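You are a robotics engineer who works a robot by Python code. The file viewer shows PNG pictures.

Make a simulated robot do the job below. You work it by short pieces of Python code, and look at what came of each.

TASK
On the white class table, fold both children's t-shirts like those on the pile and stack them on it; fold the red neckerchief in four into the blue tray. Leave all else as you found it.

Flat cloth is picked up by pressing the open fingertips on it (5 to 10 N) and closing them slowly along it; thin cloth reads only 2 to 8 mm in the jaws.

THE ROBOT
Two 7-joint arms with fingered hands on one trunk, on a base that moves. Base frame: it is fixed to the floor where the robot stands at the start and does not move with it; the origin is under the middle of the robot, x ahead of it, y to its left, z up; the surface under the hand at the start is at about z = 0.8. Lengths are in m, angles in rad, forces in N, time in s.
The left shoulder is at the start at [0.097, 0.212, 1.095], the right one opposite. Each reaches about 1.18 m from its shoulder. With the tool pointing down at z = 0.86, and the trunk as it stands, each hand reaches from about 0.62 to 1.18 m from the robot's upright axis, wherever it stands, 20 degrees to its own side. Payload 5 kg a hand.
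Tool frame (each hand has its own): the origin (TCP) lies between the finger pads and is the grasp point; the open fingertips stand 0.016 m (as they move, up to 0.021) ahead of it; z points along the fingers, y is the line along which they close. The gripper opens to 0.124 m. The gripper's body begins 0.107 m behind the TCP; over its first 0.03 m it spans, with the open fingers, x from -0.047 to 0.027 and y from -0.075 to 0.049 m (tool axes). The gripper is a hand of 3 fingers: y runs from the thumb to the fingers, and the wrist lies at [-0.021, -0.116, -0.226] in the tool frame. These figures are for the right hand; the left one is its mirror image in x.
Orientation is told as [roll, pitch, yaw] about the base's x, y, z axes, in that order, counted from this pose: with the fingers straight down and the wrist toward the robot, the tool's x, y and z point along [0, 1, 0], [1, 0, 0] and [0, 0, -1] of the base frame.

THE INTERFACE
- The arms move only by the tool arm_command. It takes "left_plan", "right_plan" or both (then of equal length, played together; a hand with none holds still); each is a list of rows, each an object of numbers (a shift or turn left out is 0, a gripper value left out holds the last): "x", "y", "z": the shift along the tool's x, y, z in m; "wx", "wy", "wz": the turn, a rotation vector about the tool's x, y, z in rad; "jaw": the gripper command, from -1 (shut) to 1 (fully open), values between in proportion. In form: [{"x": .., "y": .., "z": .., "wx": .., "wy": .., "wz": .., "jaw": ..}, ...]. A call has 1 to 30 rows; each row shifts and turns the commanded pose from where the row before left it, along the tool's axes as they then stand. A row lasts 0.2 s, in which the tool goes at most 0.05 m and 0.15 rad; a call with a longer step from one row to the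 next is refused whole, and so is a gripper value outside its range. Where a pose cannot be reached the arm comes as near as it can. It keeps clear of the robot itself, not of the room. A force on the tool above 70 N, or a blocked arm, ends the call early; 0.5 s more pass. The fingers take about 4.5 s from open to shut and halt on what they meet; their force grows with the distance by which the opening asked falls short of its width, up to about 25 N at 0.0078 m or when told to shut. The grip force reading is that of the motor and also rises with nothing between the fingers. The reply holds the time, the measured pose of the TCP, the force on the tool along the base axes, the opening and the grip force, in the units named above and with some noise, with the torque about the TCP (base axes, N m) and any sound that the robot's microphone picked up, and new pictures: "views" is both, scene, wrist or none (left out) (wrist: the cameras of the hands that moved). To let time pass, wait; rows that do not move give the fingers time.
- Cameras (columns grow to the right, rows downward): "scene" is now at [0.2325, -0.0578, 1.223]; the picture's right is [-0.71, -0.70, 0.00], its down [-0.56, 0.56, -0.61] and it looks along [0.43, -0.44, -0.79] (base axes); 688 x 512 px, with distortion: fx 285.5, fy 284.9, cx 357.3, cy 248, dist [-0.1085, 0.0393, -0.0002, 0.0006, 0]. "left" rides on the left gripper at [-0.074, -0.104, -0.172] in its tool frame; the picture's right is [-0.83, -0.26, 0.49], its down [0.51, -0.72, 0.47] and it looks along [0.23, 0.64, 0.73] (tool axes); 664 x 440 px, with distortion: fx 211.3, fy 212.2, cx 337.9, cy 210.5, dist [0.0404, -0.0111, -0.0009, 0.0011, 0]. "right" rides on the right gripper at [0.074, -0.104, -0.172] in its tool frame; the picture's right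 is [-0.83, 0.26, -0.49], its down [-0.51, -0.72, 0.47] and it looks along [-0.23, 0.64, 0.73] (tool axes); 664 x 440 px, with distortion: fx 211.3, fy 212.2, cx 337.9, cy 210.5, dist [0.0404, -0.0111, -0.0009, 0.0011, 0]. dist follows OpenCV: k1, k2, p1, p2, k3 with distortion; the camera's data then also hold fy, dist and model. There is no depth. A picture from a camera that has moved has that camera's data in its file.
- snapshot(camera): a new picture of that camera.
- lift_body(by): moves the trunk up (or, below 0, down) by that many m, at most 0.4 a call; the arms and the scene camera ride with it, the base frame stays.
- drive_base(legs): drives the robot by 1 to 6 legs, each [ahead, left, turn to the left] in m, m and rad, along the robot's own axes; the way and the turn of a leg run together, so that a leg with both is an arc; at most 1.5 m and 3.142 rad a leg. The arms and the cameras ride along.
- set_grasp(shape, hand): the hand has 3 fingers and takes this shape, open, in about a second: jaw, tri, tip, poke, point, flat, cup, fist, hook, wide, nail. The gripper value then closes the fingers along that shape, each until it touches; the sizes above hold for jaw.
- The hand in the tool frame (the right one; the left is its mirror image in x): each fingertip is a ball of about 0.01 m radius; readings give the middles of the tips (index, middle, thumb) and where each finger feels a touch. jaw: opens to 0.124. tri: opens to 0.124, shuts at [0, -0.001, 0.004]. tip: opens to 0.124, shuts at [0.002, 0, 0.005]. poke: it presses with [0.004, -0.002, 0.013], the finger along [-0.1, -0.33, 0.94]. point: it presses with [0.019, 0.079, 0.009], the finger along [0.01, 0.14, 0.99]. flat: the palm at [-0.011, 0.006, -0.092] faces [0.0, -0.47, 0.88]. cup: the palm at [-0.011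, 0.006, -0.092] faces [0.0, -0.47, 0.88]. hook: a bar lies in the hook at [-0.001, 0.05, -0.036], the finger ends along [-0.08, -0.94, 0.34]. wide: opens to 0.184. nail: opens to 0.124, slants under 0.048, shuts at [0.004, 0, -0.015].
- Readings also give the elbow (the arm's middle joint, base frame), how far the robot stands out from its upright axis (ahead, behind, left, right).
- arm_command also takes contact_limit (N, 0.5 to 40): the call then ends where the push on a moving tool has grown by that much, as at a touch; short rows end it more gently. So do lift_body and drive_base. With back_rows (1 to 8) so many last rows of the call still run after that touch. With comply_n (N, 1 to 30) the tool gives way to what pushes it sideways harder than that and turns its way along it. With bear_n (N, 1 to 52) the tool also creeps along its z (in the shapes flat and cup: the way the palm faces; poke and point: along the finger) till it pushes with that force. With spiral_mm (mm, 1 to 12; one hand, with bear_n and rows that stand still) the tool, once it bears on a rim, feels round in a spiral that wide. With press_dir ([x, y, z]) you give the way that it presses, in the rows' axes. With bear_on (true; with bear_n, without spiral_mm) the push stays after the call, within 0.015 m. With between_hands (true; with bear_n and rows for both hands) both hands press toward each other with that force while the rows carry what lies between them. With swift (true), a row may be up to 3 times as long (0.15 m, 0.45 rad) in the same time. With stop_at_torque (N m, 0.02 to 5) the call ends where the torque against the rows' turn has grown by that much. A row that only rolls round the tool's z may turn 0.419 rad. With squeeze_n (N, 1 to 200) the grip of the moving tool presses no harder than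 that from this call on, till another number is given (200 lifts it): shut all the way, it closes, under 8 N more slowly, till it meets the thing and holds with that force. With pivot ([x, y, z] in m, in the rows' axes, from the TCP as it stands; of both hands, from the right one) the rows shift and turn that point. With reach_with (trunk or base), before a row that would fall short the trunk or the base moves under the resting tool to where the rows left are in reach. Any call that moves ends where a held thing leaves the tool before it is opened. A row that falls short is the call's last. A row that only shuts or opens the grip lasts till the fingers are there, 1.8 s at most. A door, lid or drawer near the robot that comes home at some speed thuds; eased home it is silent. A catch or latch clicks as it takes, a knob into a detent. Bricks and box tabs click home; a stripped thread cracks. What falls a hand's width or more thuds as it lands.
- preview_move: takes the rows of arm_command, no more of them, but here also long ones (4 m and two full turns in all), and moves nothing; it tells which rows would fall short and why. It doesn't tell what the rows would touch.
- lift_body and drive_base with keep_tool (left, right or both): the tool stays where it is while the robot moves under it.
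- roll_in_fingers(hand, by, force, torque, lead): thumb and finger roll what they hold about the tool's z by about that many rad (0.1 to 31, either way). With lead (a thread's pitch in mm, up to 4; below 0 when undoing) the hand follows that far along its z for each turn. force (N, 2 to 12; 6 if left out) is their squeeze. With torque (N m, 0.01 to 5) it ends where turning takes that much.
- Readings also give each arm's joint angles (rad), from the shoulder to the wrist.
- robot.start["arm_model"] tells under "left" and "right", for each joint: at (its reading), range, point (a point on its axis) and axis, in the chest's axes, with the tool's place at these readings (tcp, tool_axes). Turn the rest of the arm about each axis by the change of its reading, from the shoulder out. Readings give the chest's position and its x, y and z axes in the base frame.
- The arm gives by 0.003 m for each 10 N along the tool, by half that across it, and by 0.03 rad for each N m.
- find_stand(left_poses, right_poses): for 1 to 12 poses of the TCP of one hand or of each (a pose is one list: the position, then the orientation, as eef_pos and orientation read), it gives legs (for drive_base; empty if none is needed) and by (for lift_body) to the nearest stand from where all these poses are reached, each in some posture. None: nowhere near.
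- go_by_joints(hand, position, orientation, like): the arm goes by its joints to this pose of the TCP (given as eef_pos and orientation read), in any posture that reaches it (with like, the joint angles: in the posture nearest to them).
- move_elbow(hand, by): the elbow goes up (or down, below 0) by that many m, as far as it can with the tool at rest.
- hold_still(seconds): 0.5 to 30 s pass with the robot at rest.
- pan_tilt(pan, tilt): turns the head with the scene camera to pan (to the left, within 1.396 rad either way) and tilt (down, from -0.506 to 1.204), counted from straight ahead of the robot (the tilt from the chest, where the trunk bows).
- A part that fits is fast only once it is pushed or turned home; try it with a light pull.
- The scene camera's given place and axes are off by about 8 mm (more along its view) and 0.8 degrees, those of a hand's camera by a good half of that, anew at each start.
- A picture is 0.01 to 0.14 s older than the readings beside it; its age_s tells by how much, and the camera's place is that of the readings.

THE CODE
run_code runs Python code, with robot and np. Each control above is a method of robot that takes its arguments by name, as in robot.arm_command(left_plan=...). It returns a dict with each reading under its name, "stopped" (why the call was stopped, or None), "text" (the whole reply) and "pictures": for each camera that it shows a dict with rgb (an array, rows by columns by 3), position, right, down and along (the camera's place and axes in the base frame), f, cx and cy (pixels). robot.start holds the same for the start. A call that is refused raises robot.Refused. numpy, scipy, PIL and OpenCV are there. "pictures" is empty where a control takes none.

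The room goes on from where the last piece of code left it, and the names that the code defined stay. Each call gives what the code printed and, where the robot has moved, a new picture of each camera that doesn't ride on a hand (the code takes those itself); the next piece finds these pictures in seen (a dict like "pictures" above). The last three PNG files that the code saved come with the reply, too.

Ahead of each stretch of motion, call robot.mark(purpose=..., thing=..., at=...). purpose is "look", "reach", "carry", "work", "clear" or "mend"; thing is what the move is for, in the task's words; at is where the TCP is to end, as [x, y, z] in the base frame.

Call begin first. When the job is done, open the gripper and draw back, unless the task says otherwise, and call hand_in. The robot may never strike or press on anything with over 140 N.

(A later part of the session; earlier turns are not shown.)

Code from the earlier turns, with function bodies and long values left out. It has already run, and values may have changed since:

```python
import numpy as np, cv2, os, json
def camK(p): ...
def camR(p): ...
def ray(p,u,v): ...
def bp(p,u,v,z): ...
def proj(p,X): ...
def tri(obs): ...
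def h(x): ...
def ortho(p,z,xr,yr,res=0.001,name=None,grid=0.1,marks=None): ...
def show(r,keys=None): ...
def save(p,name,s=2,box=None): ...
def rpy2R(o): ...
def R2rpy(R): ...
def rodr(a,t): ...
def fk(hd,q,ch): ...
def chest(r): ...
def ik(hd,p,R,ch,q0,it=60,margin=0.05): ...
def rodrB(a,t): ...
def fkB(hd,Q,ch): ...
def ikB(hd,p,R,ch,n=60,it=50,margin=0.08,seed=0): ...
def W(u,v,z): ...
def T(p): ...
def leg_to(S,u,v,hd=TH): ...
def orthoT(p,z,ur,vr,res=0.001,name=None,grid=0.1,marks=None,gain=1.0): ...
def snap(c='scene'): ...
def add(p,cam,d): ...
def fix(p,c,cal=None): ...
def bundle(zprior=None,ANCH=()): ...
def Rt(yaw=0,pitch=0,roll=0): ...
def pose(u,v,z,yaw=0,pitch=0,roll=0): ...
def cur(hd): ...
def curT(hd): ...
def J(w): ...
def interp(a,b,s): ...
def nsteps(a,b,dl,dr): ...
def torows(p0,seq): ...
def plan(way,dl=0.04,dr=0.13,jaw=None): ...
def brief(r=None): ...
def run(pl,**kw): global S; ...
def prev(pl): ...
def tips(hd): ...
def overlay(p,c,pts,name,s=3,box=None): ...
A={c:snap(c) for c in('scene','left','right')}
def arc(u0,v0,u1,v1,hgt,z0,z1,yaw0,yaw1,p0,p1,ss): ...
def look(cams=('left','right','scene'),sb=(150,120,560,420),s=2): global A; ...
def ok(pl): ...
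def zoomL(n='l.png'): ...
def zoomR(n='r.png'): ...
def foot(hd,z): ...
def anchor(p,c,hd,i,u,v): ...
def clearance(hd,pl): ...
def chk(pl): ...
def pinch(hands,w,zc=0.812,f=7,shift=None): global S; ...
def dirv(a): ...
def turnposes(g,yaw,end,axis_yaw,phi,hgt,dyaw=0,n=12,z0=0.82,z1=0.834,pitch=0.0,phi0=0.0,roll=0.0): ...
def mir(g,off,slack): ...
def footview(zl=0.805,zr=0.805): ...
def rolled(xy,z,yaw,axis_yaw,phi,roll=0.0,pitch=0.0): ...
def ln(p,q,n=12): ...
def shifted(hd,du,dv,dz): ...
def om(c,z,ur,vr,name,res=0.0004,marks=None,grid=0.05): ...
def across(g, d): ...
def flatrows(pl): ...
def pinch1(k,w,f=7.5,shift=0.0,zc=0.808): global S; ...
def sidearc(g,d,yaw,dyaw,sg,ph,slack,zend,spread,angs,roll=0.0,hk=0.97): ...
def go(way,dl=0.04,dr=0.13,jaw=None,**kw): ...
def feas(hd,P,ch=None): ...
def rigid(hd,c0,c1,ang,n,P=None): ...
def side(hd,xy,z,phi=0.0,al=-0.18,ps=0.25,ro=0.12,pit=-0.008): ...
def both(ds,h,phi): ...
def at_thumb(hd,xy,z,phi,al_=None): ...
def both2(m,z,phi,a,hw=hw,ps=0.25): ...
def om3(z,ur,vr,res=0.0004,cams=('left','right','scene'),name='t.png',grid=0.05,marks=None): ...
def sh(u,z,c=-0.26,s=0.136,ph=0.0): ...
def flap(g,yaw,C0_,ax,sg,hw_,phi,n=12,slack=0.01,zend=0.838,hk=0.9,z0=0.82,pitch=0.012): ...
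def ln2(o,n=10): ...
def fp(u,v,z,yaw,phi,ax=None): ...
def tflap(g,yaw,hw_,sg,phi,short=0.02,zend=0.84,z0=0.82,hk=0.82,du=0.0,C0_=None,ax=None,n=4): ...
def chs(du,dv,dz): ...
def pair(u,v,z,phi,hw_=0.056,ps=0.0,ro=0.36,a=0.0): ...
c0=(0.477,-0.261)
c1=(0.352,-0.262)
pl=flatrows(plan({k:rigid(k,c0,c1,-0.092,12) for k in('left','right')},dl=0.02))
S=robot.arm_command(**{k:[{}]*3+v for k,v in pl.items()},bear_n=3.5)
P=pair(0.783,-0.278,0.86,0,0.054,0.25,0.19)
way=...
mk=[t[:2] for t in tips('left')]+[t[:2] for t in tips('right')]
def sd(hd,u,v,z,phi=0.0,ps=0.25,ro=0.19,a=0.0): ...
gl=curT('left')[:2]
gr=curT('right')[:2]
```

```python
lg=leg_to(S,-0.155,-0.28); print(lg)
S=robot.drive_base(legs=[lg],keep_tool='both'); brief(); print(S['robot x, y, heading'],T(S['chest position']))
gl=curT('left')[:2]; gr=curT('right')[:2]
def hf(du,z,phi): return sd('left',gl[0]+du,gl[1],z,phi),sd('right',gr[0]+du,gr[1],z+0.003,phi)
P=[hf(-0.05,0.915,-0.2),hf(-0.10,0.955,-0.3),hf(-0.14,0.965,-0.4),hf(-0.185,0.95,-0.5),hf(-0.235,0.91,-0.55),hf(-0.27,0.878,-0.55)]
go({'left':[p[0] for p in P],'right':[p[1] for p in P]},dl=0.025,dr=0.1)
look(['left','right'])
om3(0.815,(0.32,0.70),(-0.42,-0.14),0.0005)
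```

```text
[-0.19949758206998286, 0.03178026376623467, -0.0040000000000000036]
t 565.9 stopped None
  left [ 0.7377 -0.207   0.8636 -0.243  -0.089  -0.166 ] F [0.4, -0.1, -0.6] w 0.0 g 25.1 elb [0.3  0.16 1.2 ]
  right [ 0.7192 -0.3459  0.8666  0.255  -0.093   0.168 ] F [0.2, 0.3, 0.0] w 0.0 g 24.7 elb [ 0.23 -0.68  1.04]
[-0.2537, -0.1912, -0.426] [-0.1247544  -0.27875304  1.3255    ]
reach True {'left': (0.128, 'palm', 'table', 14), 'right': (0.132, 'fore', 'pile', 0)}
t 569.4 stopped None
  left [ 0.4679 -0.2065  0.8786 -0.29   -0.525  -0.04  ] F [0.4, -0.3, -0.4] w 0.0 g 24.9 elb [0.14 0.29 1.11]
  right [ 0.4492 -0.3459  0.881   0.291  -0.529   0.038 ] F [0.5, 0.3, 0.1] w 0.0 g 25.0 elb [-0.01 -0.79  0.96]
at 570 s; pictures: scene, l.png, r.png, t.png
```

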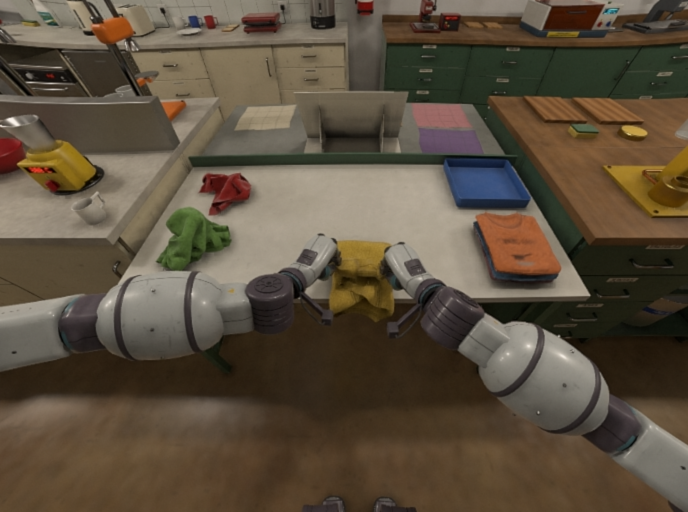

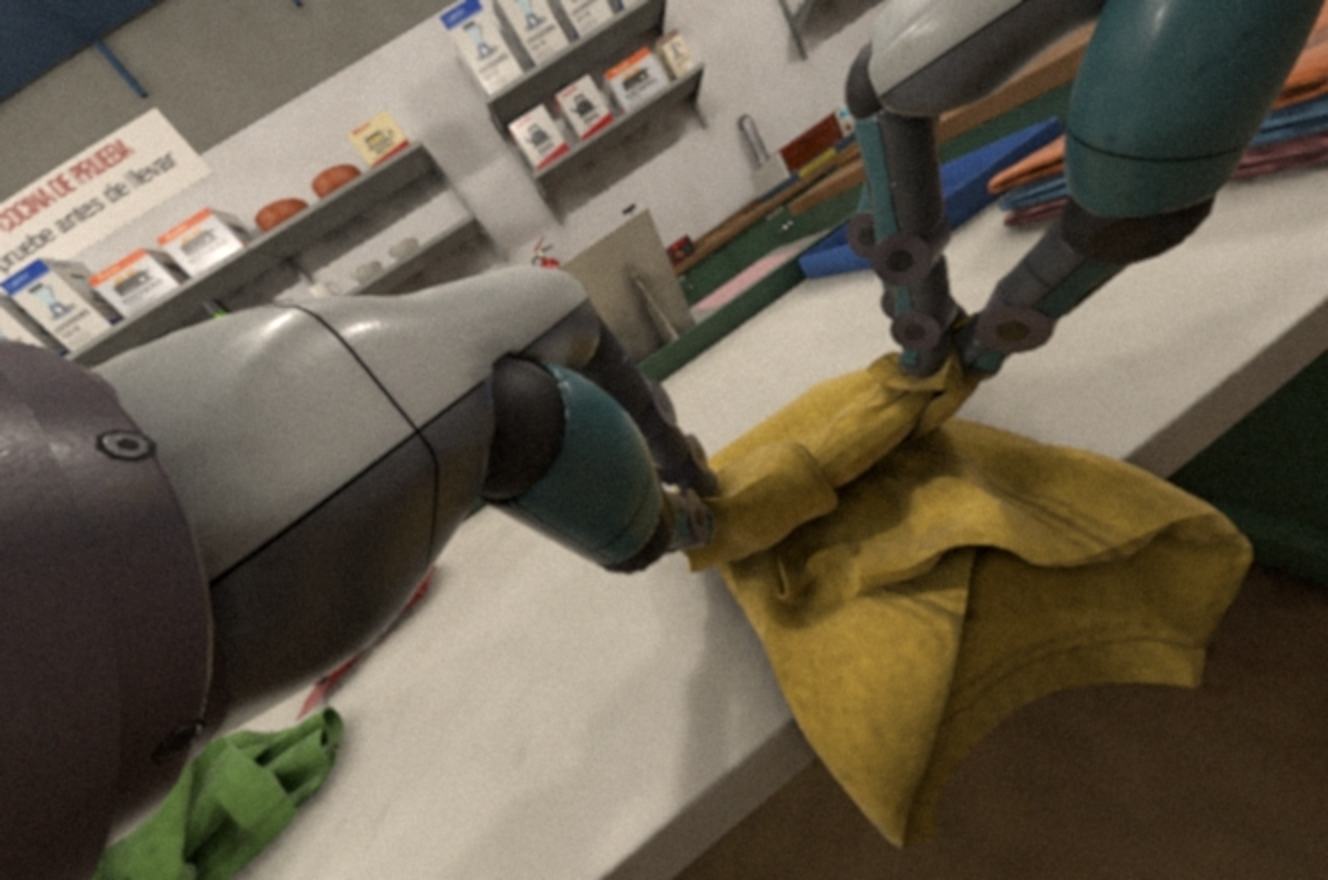

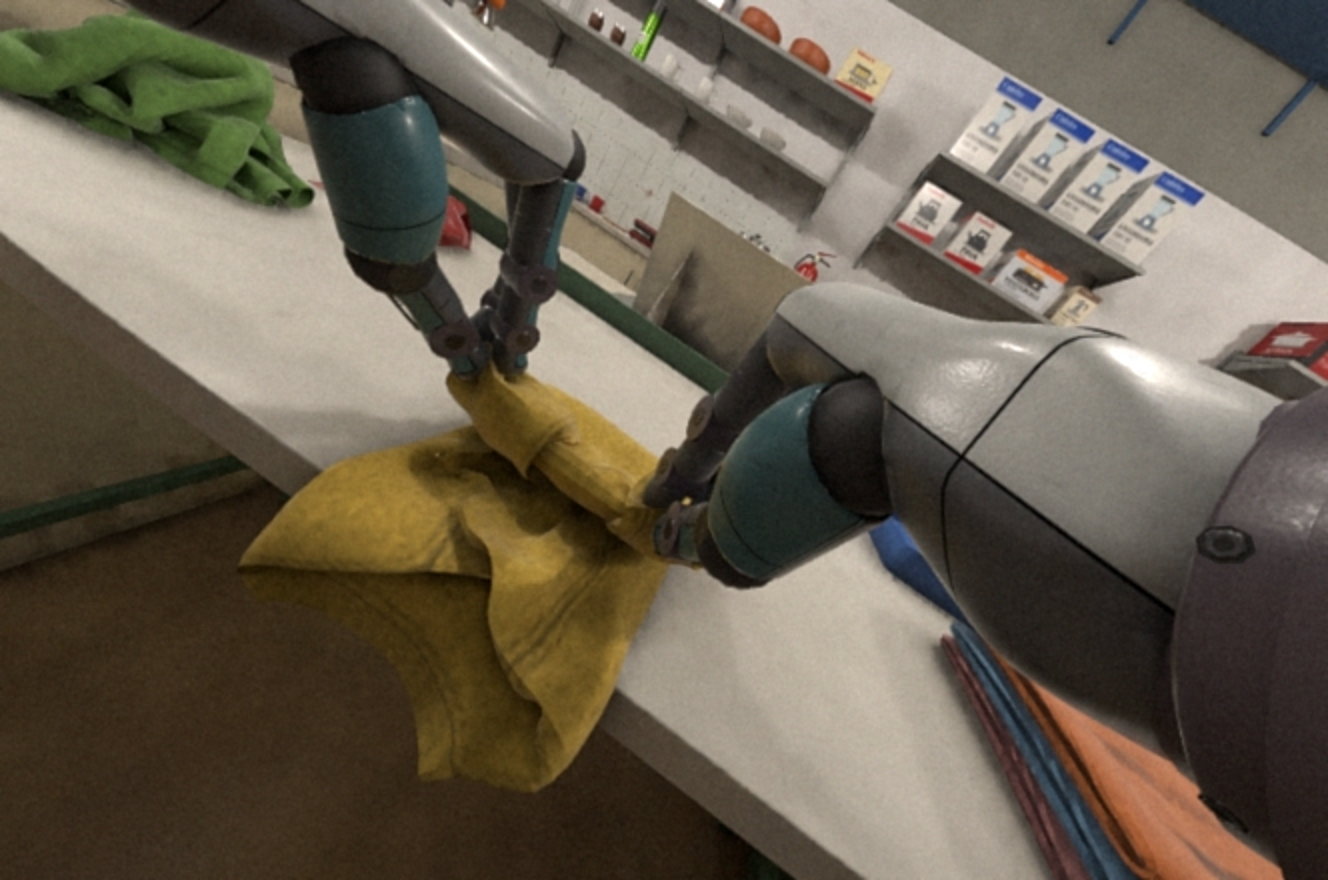

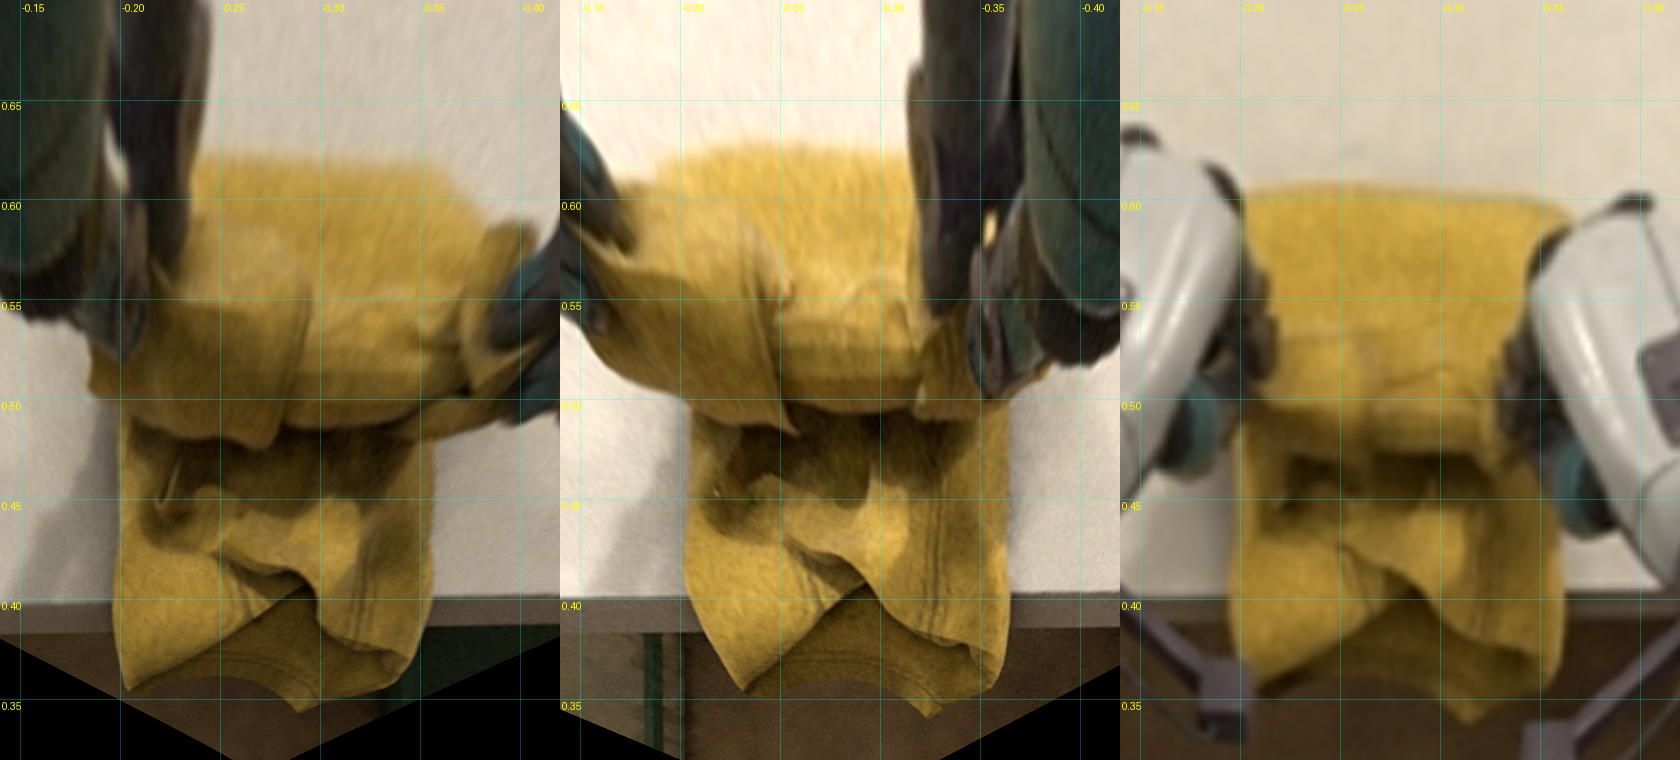

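```python
Lc,Rc,Sc=[fix(A[c],c) for c in ('left','right','scene')]
for nm,o in (('neckL',[(Lc,451,422),(Rc,121.5,283.5)]),('neckR',[(Lc,599,343),(Rc,210,389)]),('shR',[(Lc,625,275),(Rc,268,395)]),('cross',[(Lc,486,275),(Rc,245,288)])):
    X,e=tri(o); print(nm,T(X).round(3),e)
P=[hf(-0.288,0.858,-0.55),hf(-0.299,0.846,-0.55)]
go({'left':[p[0] for p in P],'right':[p[1] for p in P]},dl=0.014,dr=0.1)
S=robot.arm_command(left_plan=[{'jaw':J(0.036)}]*2,right_plan=[{'jaw':J(0.036)}]*2); brief()
assert min(S['left_gripper_width'],S['right_gripper_width'])>0.03
P=[hf(-0.305,0.868,-0.45),hf(-0.285,0.888,-0.2)]
go({'left':[p[0] for p in P],'right':[p[1] for p in P]},dl=0.016,dr=0.12)
look(['left','right'])
om3(0.825,(0.32,0.64),(-0.42,-0.14),0.0005)
```

```text
neckL [ 0.38  -0.203  0.766] [0.0026, 0.0026]
neckR [ 0.369 -0.32   0.753] [0.0018, 0.0018]
shR [ 0.374 -0.36   0.783] [0.0011, 0.0011]
cross [ 0.41  -0.292  0.813] [0.0008, 0.0008]
reach True {'left': (0.101, 'palm', 'table', 3), 'right': (0.11, 'palm', 'table', 3)}
t 571.3 stopped None
  left [ 0.4378 -0.2076  0.8456 -0.292  -0.531  -0.037 ] F [0.5, -0.6, -0.3] w 0.0 g 25.0 elb [0.12 0.29 1.1 ]
  right [ 0.42   -0.3454  0.8495  0.291  -0.531   0.038 ] F [0.4, -0.1, 0.2] w 0.0 g 25.4 elb [-0.04 -0.79  0.95]
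t 572.6 stopped None
  left [ 0.4383 -0.2075  0.8457 -0.292  -0.531  -0.037 ] F [0.5, -0.5, -0.4] w 0.0372 g 0.0 elb [0.12 0.29 1.1 ]
  right [ 0.4204 -0.3455  0.8494  0.293  -0.529   0.038 ] F [0.4, 0.0, 0.0] w 0.0384 g 0.1 elb [-0.04 -0.79  0.95]
reach True {'left': (0.115, 'palm', 'table', 0), 'right': (0.123, 'palm', 'table', 0)}
t 575.1 stopped None
  left [ 0.4528 -0.2069  0.8876 -0.255  -0.188  -0.139 ] F [0.3, -0.3, -0.2] w 0.0372 g 0.1 elb [0.17 0.29 1.16]
  right [ 0.4349 -0.3463  0.8905  0.249  -0.19    0.14  ] F [0.1, 0.2, -0.3] w 0.038 g 0.1 elb [ 0.06 -0.79  0.99]
at 575 s; pictures: scene, l.png, r.png, t.png
```

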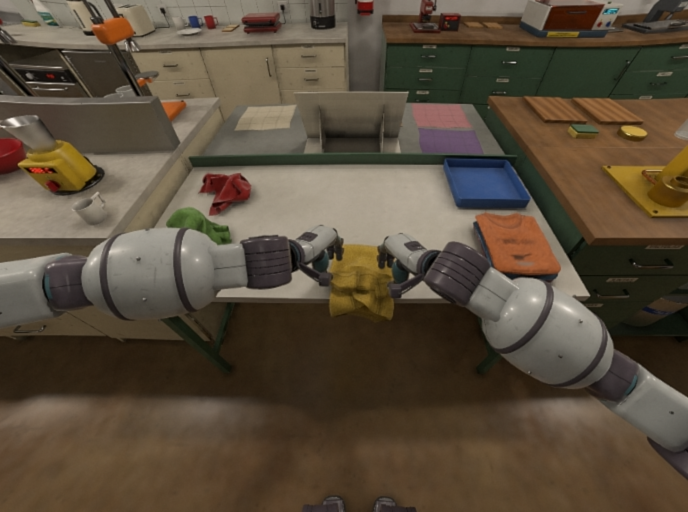

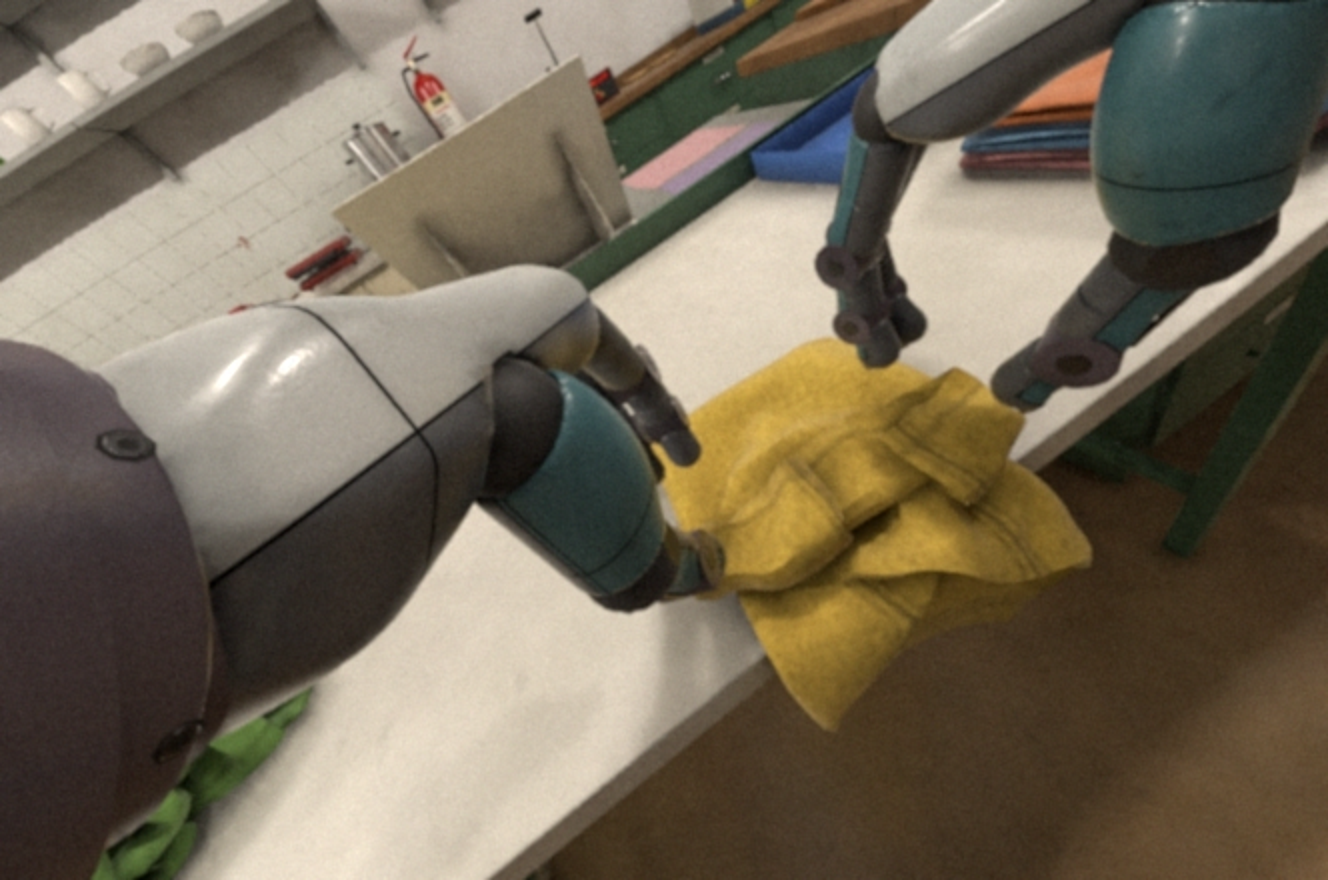

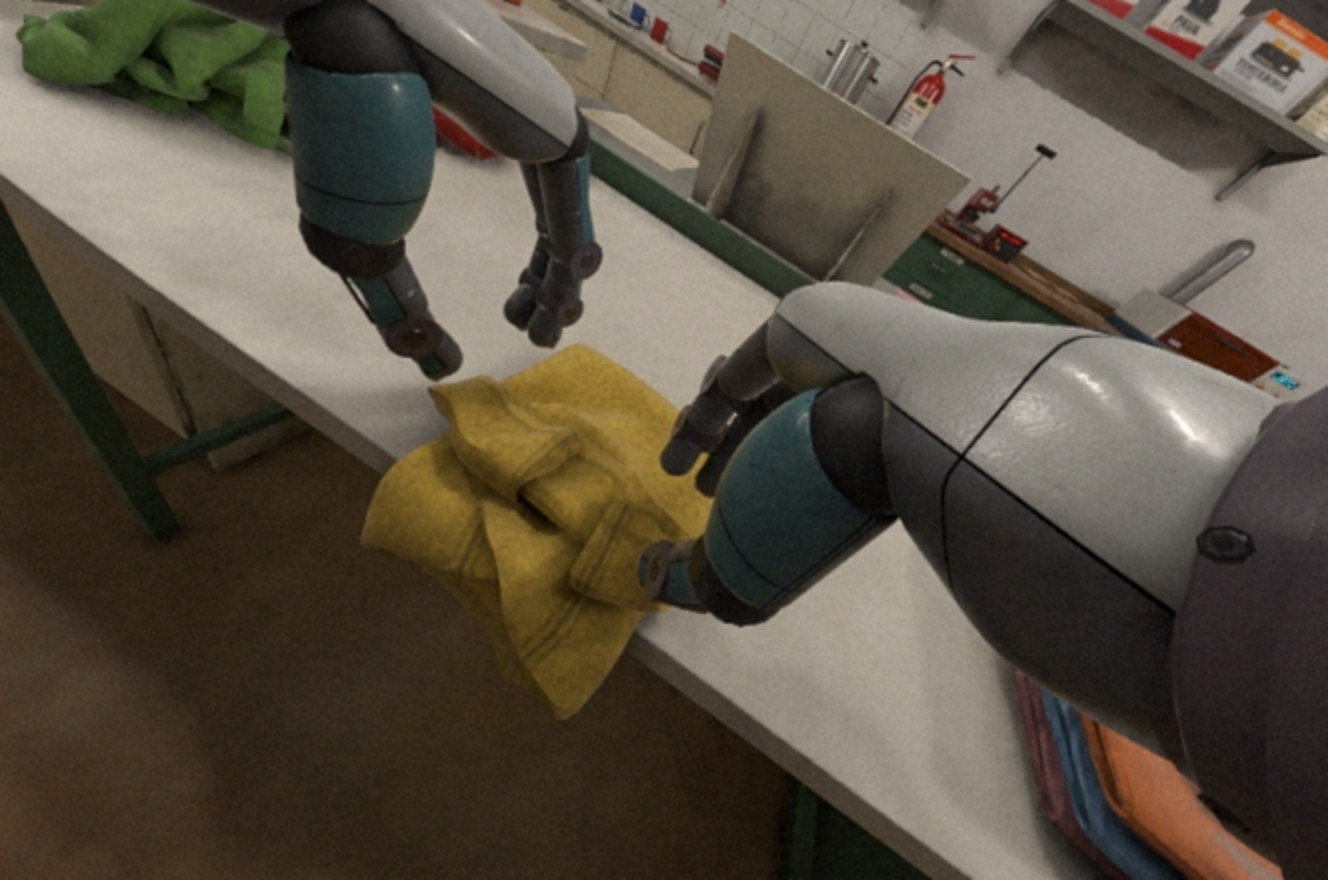

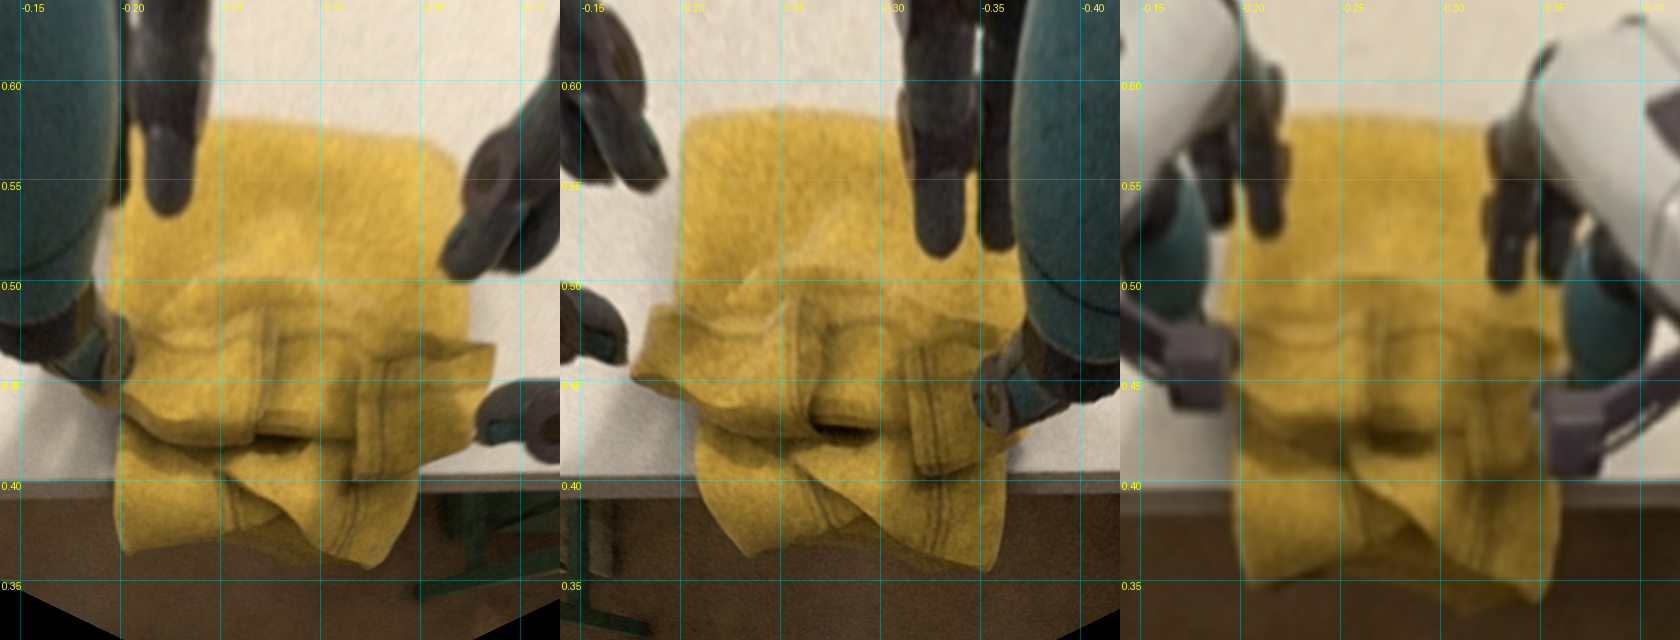

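```python
robot.mark(purpose='work',thing='yellow t-shirt',at=[float(x) for x in W(0.47,-0.228,0.835)])
def sf(hd,u,v,z,phi): return side(hd,(u,v),z,phi,0.0,0.12,0.27,0.0)
way={'left':[sf('left',0.50,-0.22,0.888,0.08),sf('left',0.522,-0.226,0.865,0.17),sf('left',0.522,-0.226,0.846,0.17)],
     'right':[sf('right',0.485,-0.34,0.89,0.08),sf('right',0.509,-0.336,0.868,0.17),sf('right',0.509,-0.336,0.849,0.17)]}
go(way,dl=[0.025,0.02,0.01],jaw={'left':J(0.02),'right':J(0.02)})
run(plan({'left':[shifted('left',0,0,-0.03)],'right':[shifted('right',0,0,-0.03)]},dl=0.004),contact_limit=2.5)
print(tips('left'),tips('right'))
look(['left','right'])
```

```text
reach True {'left': (0.12, 'palm', 'table', 6), 'right': (0.123, 'palm', 'table', 6)}
t 577.4 stopped None
  left [ 0.5219 -0.2268  0.8458 -0.123   0.169  -0.293 ] F [0.5, 0.0, -0.1] w 0.019 g 0.1 elb [0.23 0.24 1.16]
  right [ 0.5091 -0.3356  0.8489  0.129   0.169   0.286 ] F [0.0, 0.3, 0.1] w 0.0186 g 0.1 elb [ 0.13 -0.73  0.98]
t 579.3 stopped stopped in row 7 (right hand): the force on the tool changed by as much as was asked; the commanded pose now lies on the row's line, as far along as the tool got
  left [ 0.5214 -0.2259  0.8289 -0.123   0.169  -0.293 ] F [0.1, -0.2, 0.6] w 0.019 g 0.1 elb [0.23 0.24 1.16]
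  right [ 0.5084 -0.3352  0.8331  0.129   0.169   0.286 ] F [-0.3, -0.1, 2.6] w 0.0198 g 0.1 elb [ 0.13 -0.73  0.98]
[[ 0.5401 -0.2371  0.8233]
 [ 0.5397 -0.2145  0.8166]
 [ 0.4996 -0.224   0.8283]] [[ 0.5253 -0.3237  0.8274]
 [ 0.5287 -0.3461  0.8208]
 [ 0.4882 -0.3365  0.8331]]
at 579 s; pictures: scene, l.png, r.png
```

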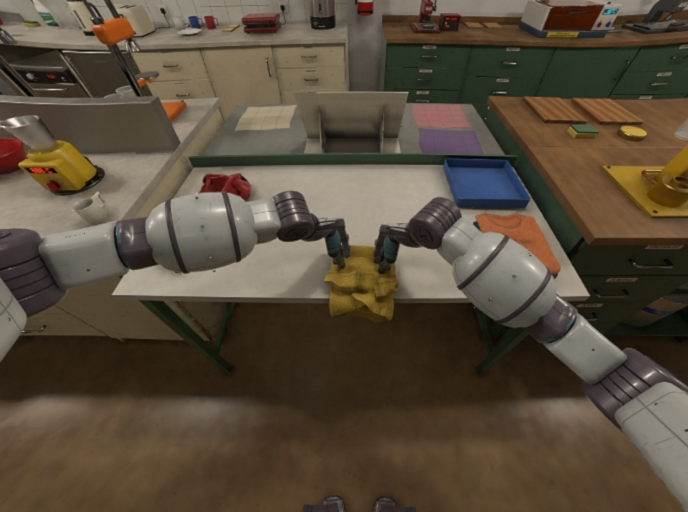

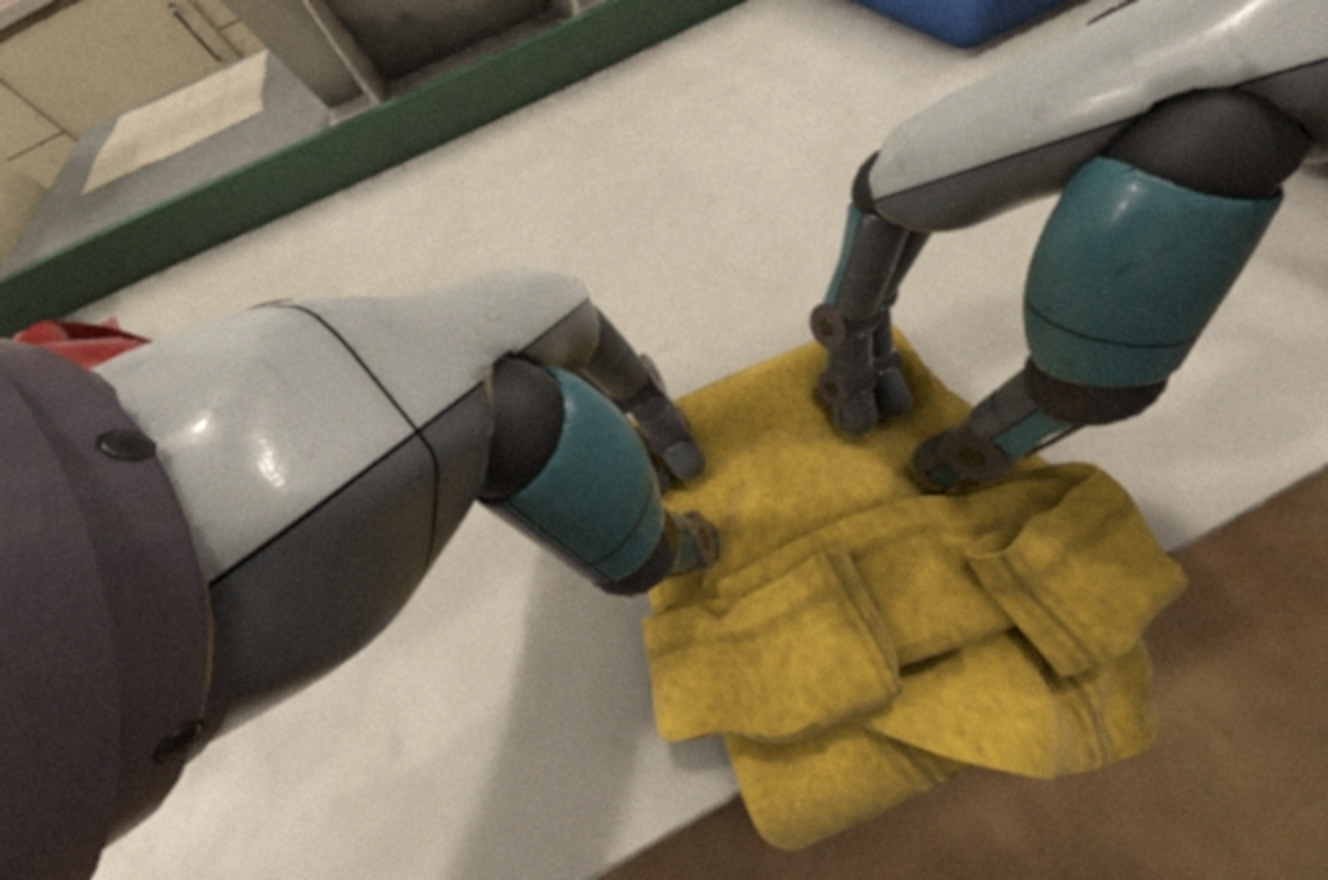

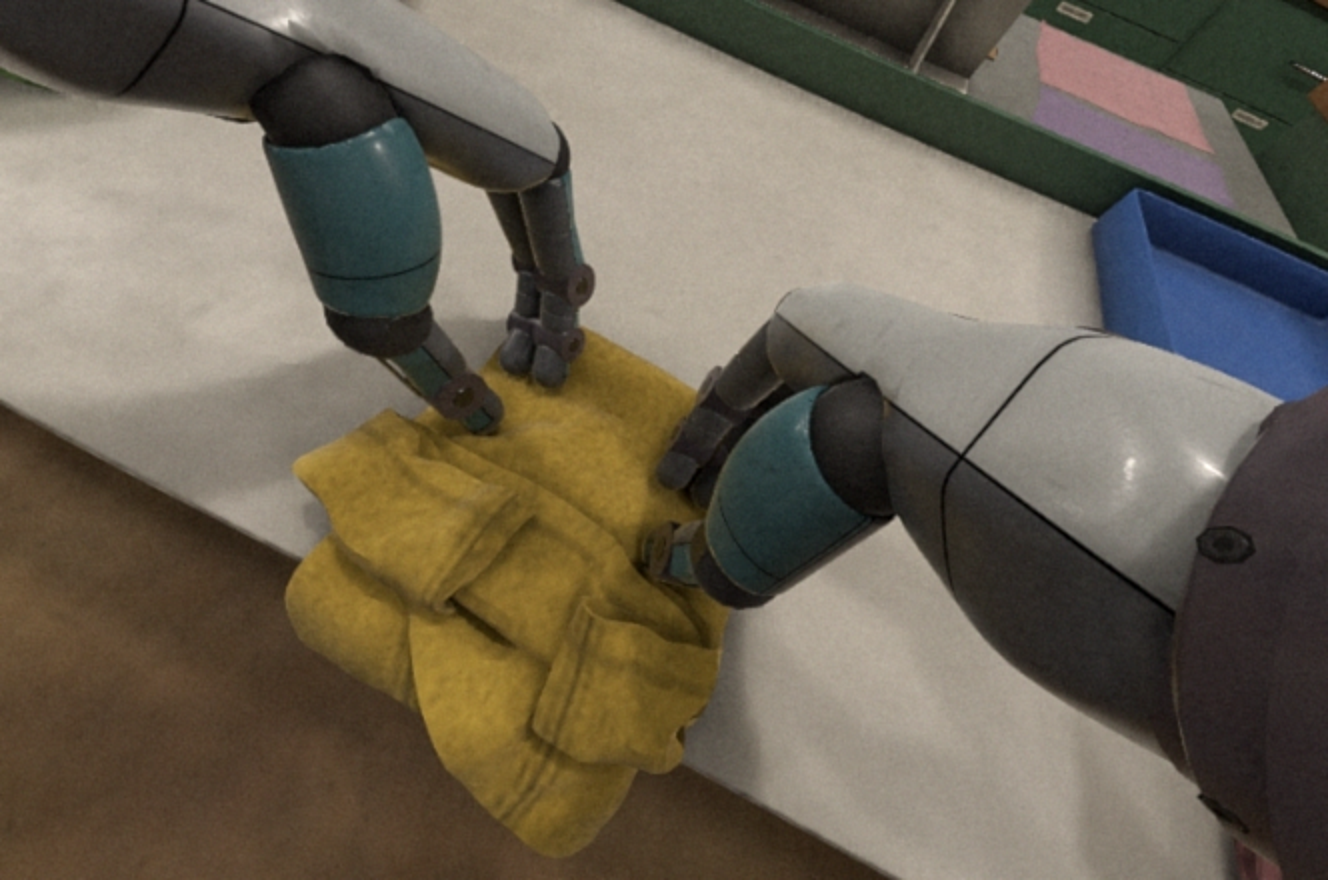

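```python
def thumbflick(ph0,ph1,w0,w1,mk,f=3.0,n=18):
    pl={}
    for hd in ('left','right'):
        p,R=cur(hd); F=p+R@np.array([0,w0/2+0.01,0.005]); seq=[]; jw=[]
        for s in np.linspace(0,1,n+1)[1:]:
            w=w0+(w1-w0)*s; R2=mk(hd,0,0,0,ph0+(ph1-ph0)*s)[1]; seq.append((F-R2@np.array([0,w/2+0.01,0.005]),R2)); jw.append(J(w))
        rows=torows((p,R),seq)
        for r_,j in zip(rows,jw): r_['jaw']=j
        pl[hd+'_plan']=[{}]*3+rows+[{}]*2
    return pl
pl=thumbflick(0.17,0.09,0.02,0.124,sf)
S=robot.arm_command(**pl,bear_n=3); brief(); print(tips('left'),tips('right'))
look(['left','right'])
```

```text
t 584.6 stopped None
  left [ 0.4688 -0.2205  0.83   -0.122   0.089  -0.277 ] F [-0.5, 0.3, 2.7] w 0.1189 g 0.1 elb [0.19 0.26 1.14]
  right [ 0.456  -0.3405  0.8359  0.12    0.091   0.284 ] F [-0.2, 0.0, 2.0] w 0.117 g 0.0 elb [ 0.08 -0.76  0.97]
[[ 0.5361 -0.2385  0.822 ]
 [ 0.5491 -0.2154  0.815 ]
 [ 0.3974 -0.2117  0.8344]] [[ 0.5206 -0.3224  0.827 ]
 [ 0.5348 -0.3457  0.82  ]
 [ 0.3835 -0.3488  0.8403]]
at 585 s; pictures: scene, l.png, r.png
```

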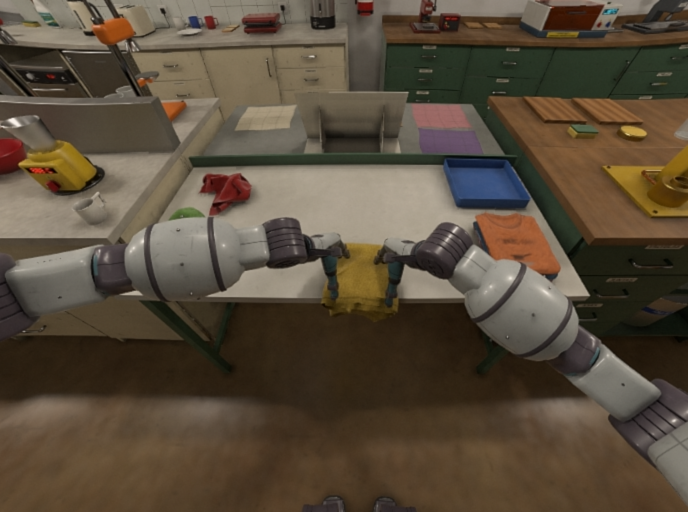

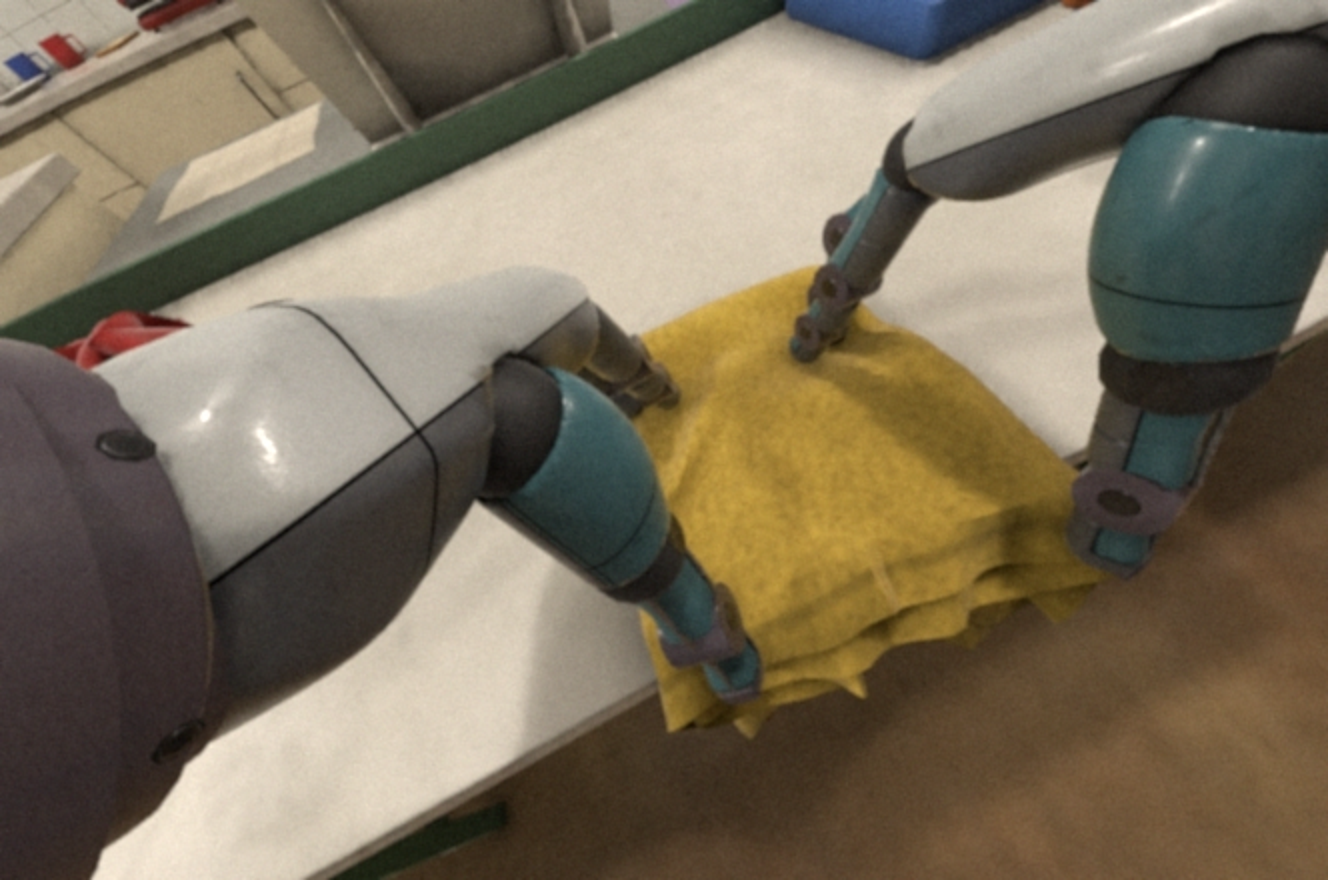

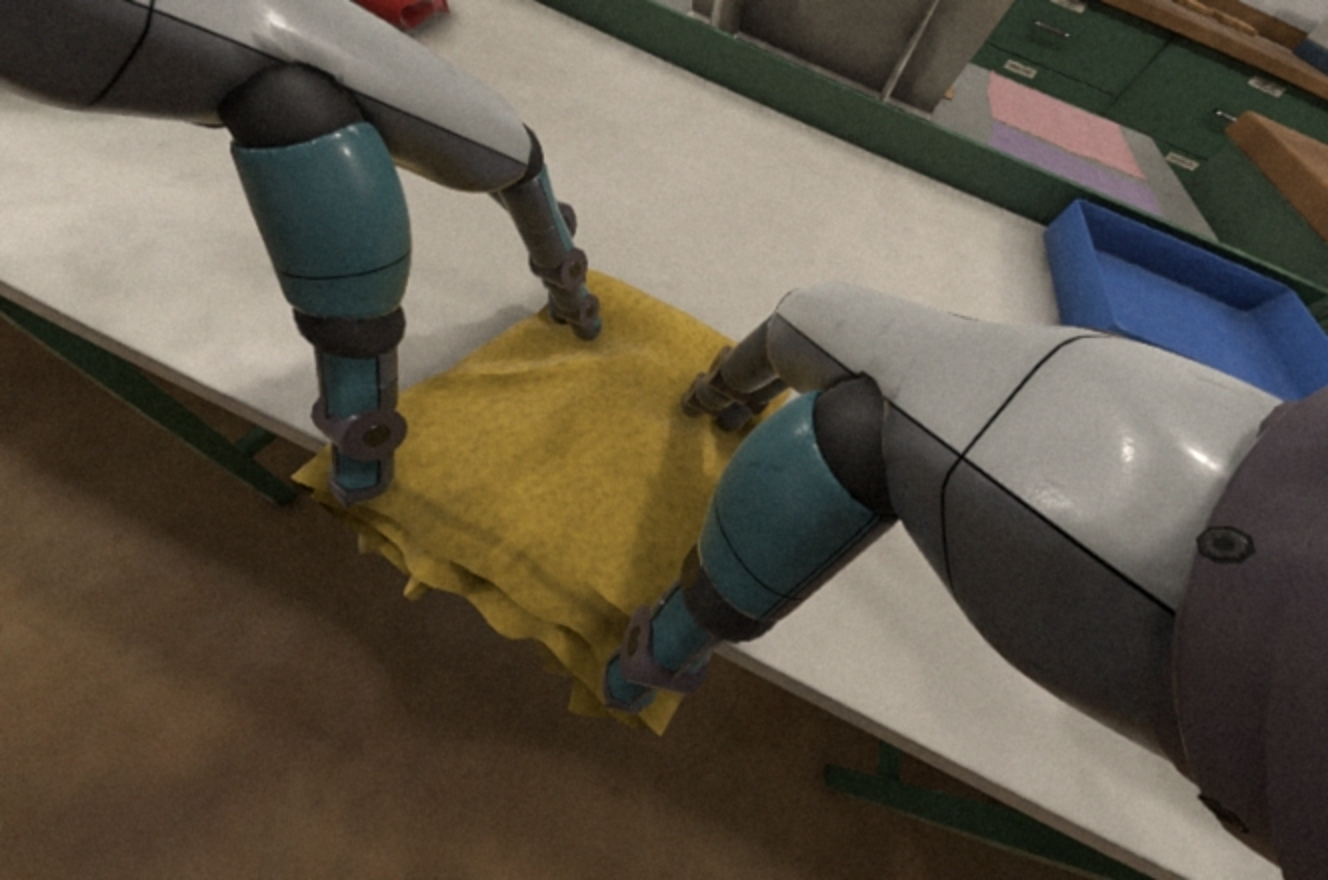

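```python
robot.mark(purpose='reach',thing='yellow t-shirt',at=[float(x) for x in W(0.389,-0.225,0.80)])
VC=-0.281
P=[pair(0.41,VC,0.882,-0.35,0.058,0.08,0.3),pair(0.34,VC,0.845,-1.0,0.056,0.0,0.36),pair(0.315,VC,0.79,-1.55,0.056,0.0,0.36)]
go({'left':[shifted('left',0,0,0.035)]+[p[0] for p in P],'right':[shifted('right',0,0,0.035)]+[p[1] for p in P]},dl=[0.018,0.035,0.03,0.03],dr=0.14,jaw={'left':J(0.115),'right':J(0.115)})
look(['left','right'])
```

```text
reach True {'left': (0.122, 'palm', 'table', 0), 'right': (0.127, 'palm', 'table', 0)}
t 589.5 stopped None
  left [ 0.3152 -0.2256  0.7894  0.224  -1.554  -0.583 ] F [0.5, -0.3, 0.0] w 0.1155 g 0.0 elb [0.03 0.21 0.95]
  right [ 0.315  -0.3366  0.7929 -0.143  -1.553   0.503 ] F [-0.4, 0.6, 0.3] w 0.1148 g 0.0 elb [-0.15 -0.72  0.9 ]
at 590 s; pictures: scene, l.png, r.png
```

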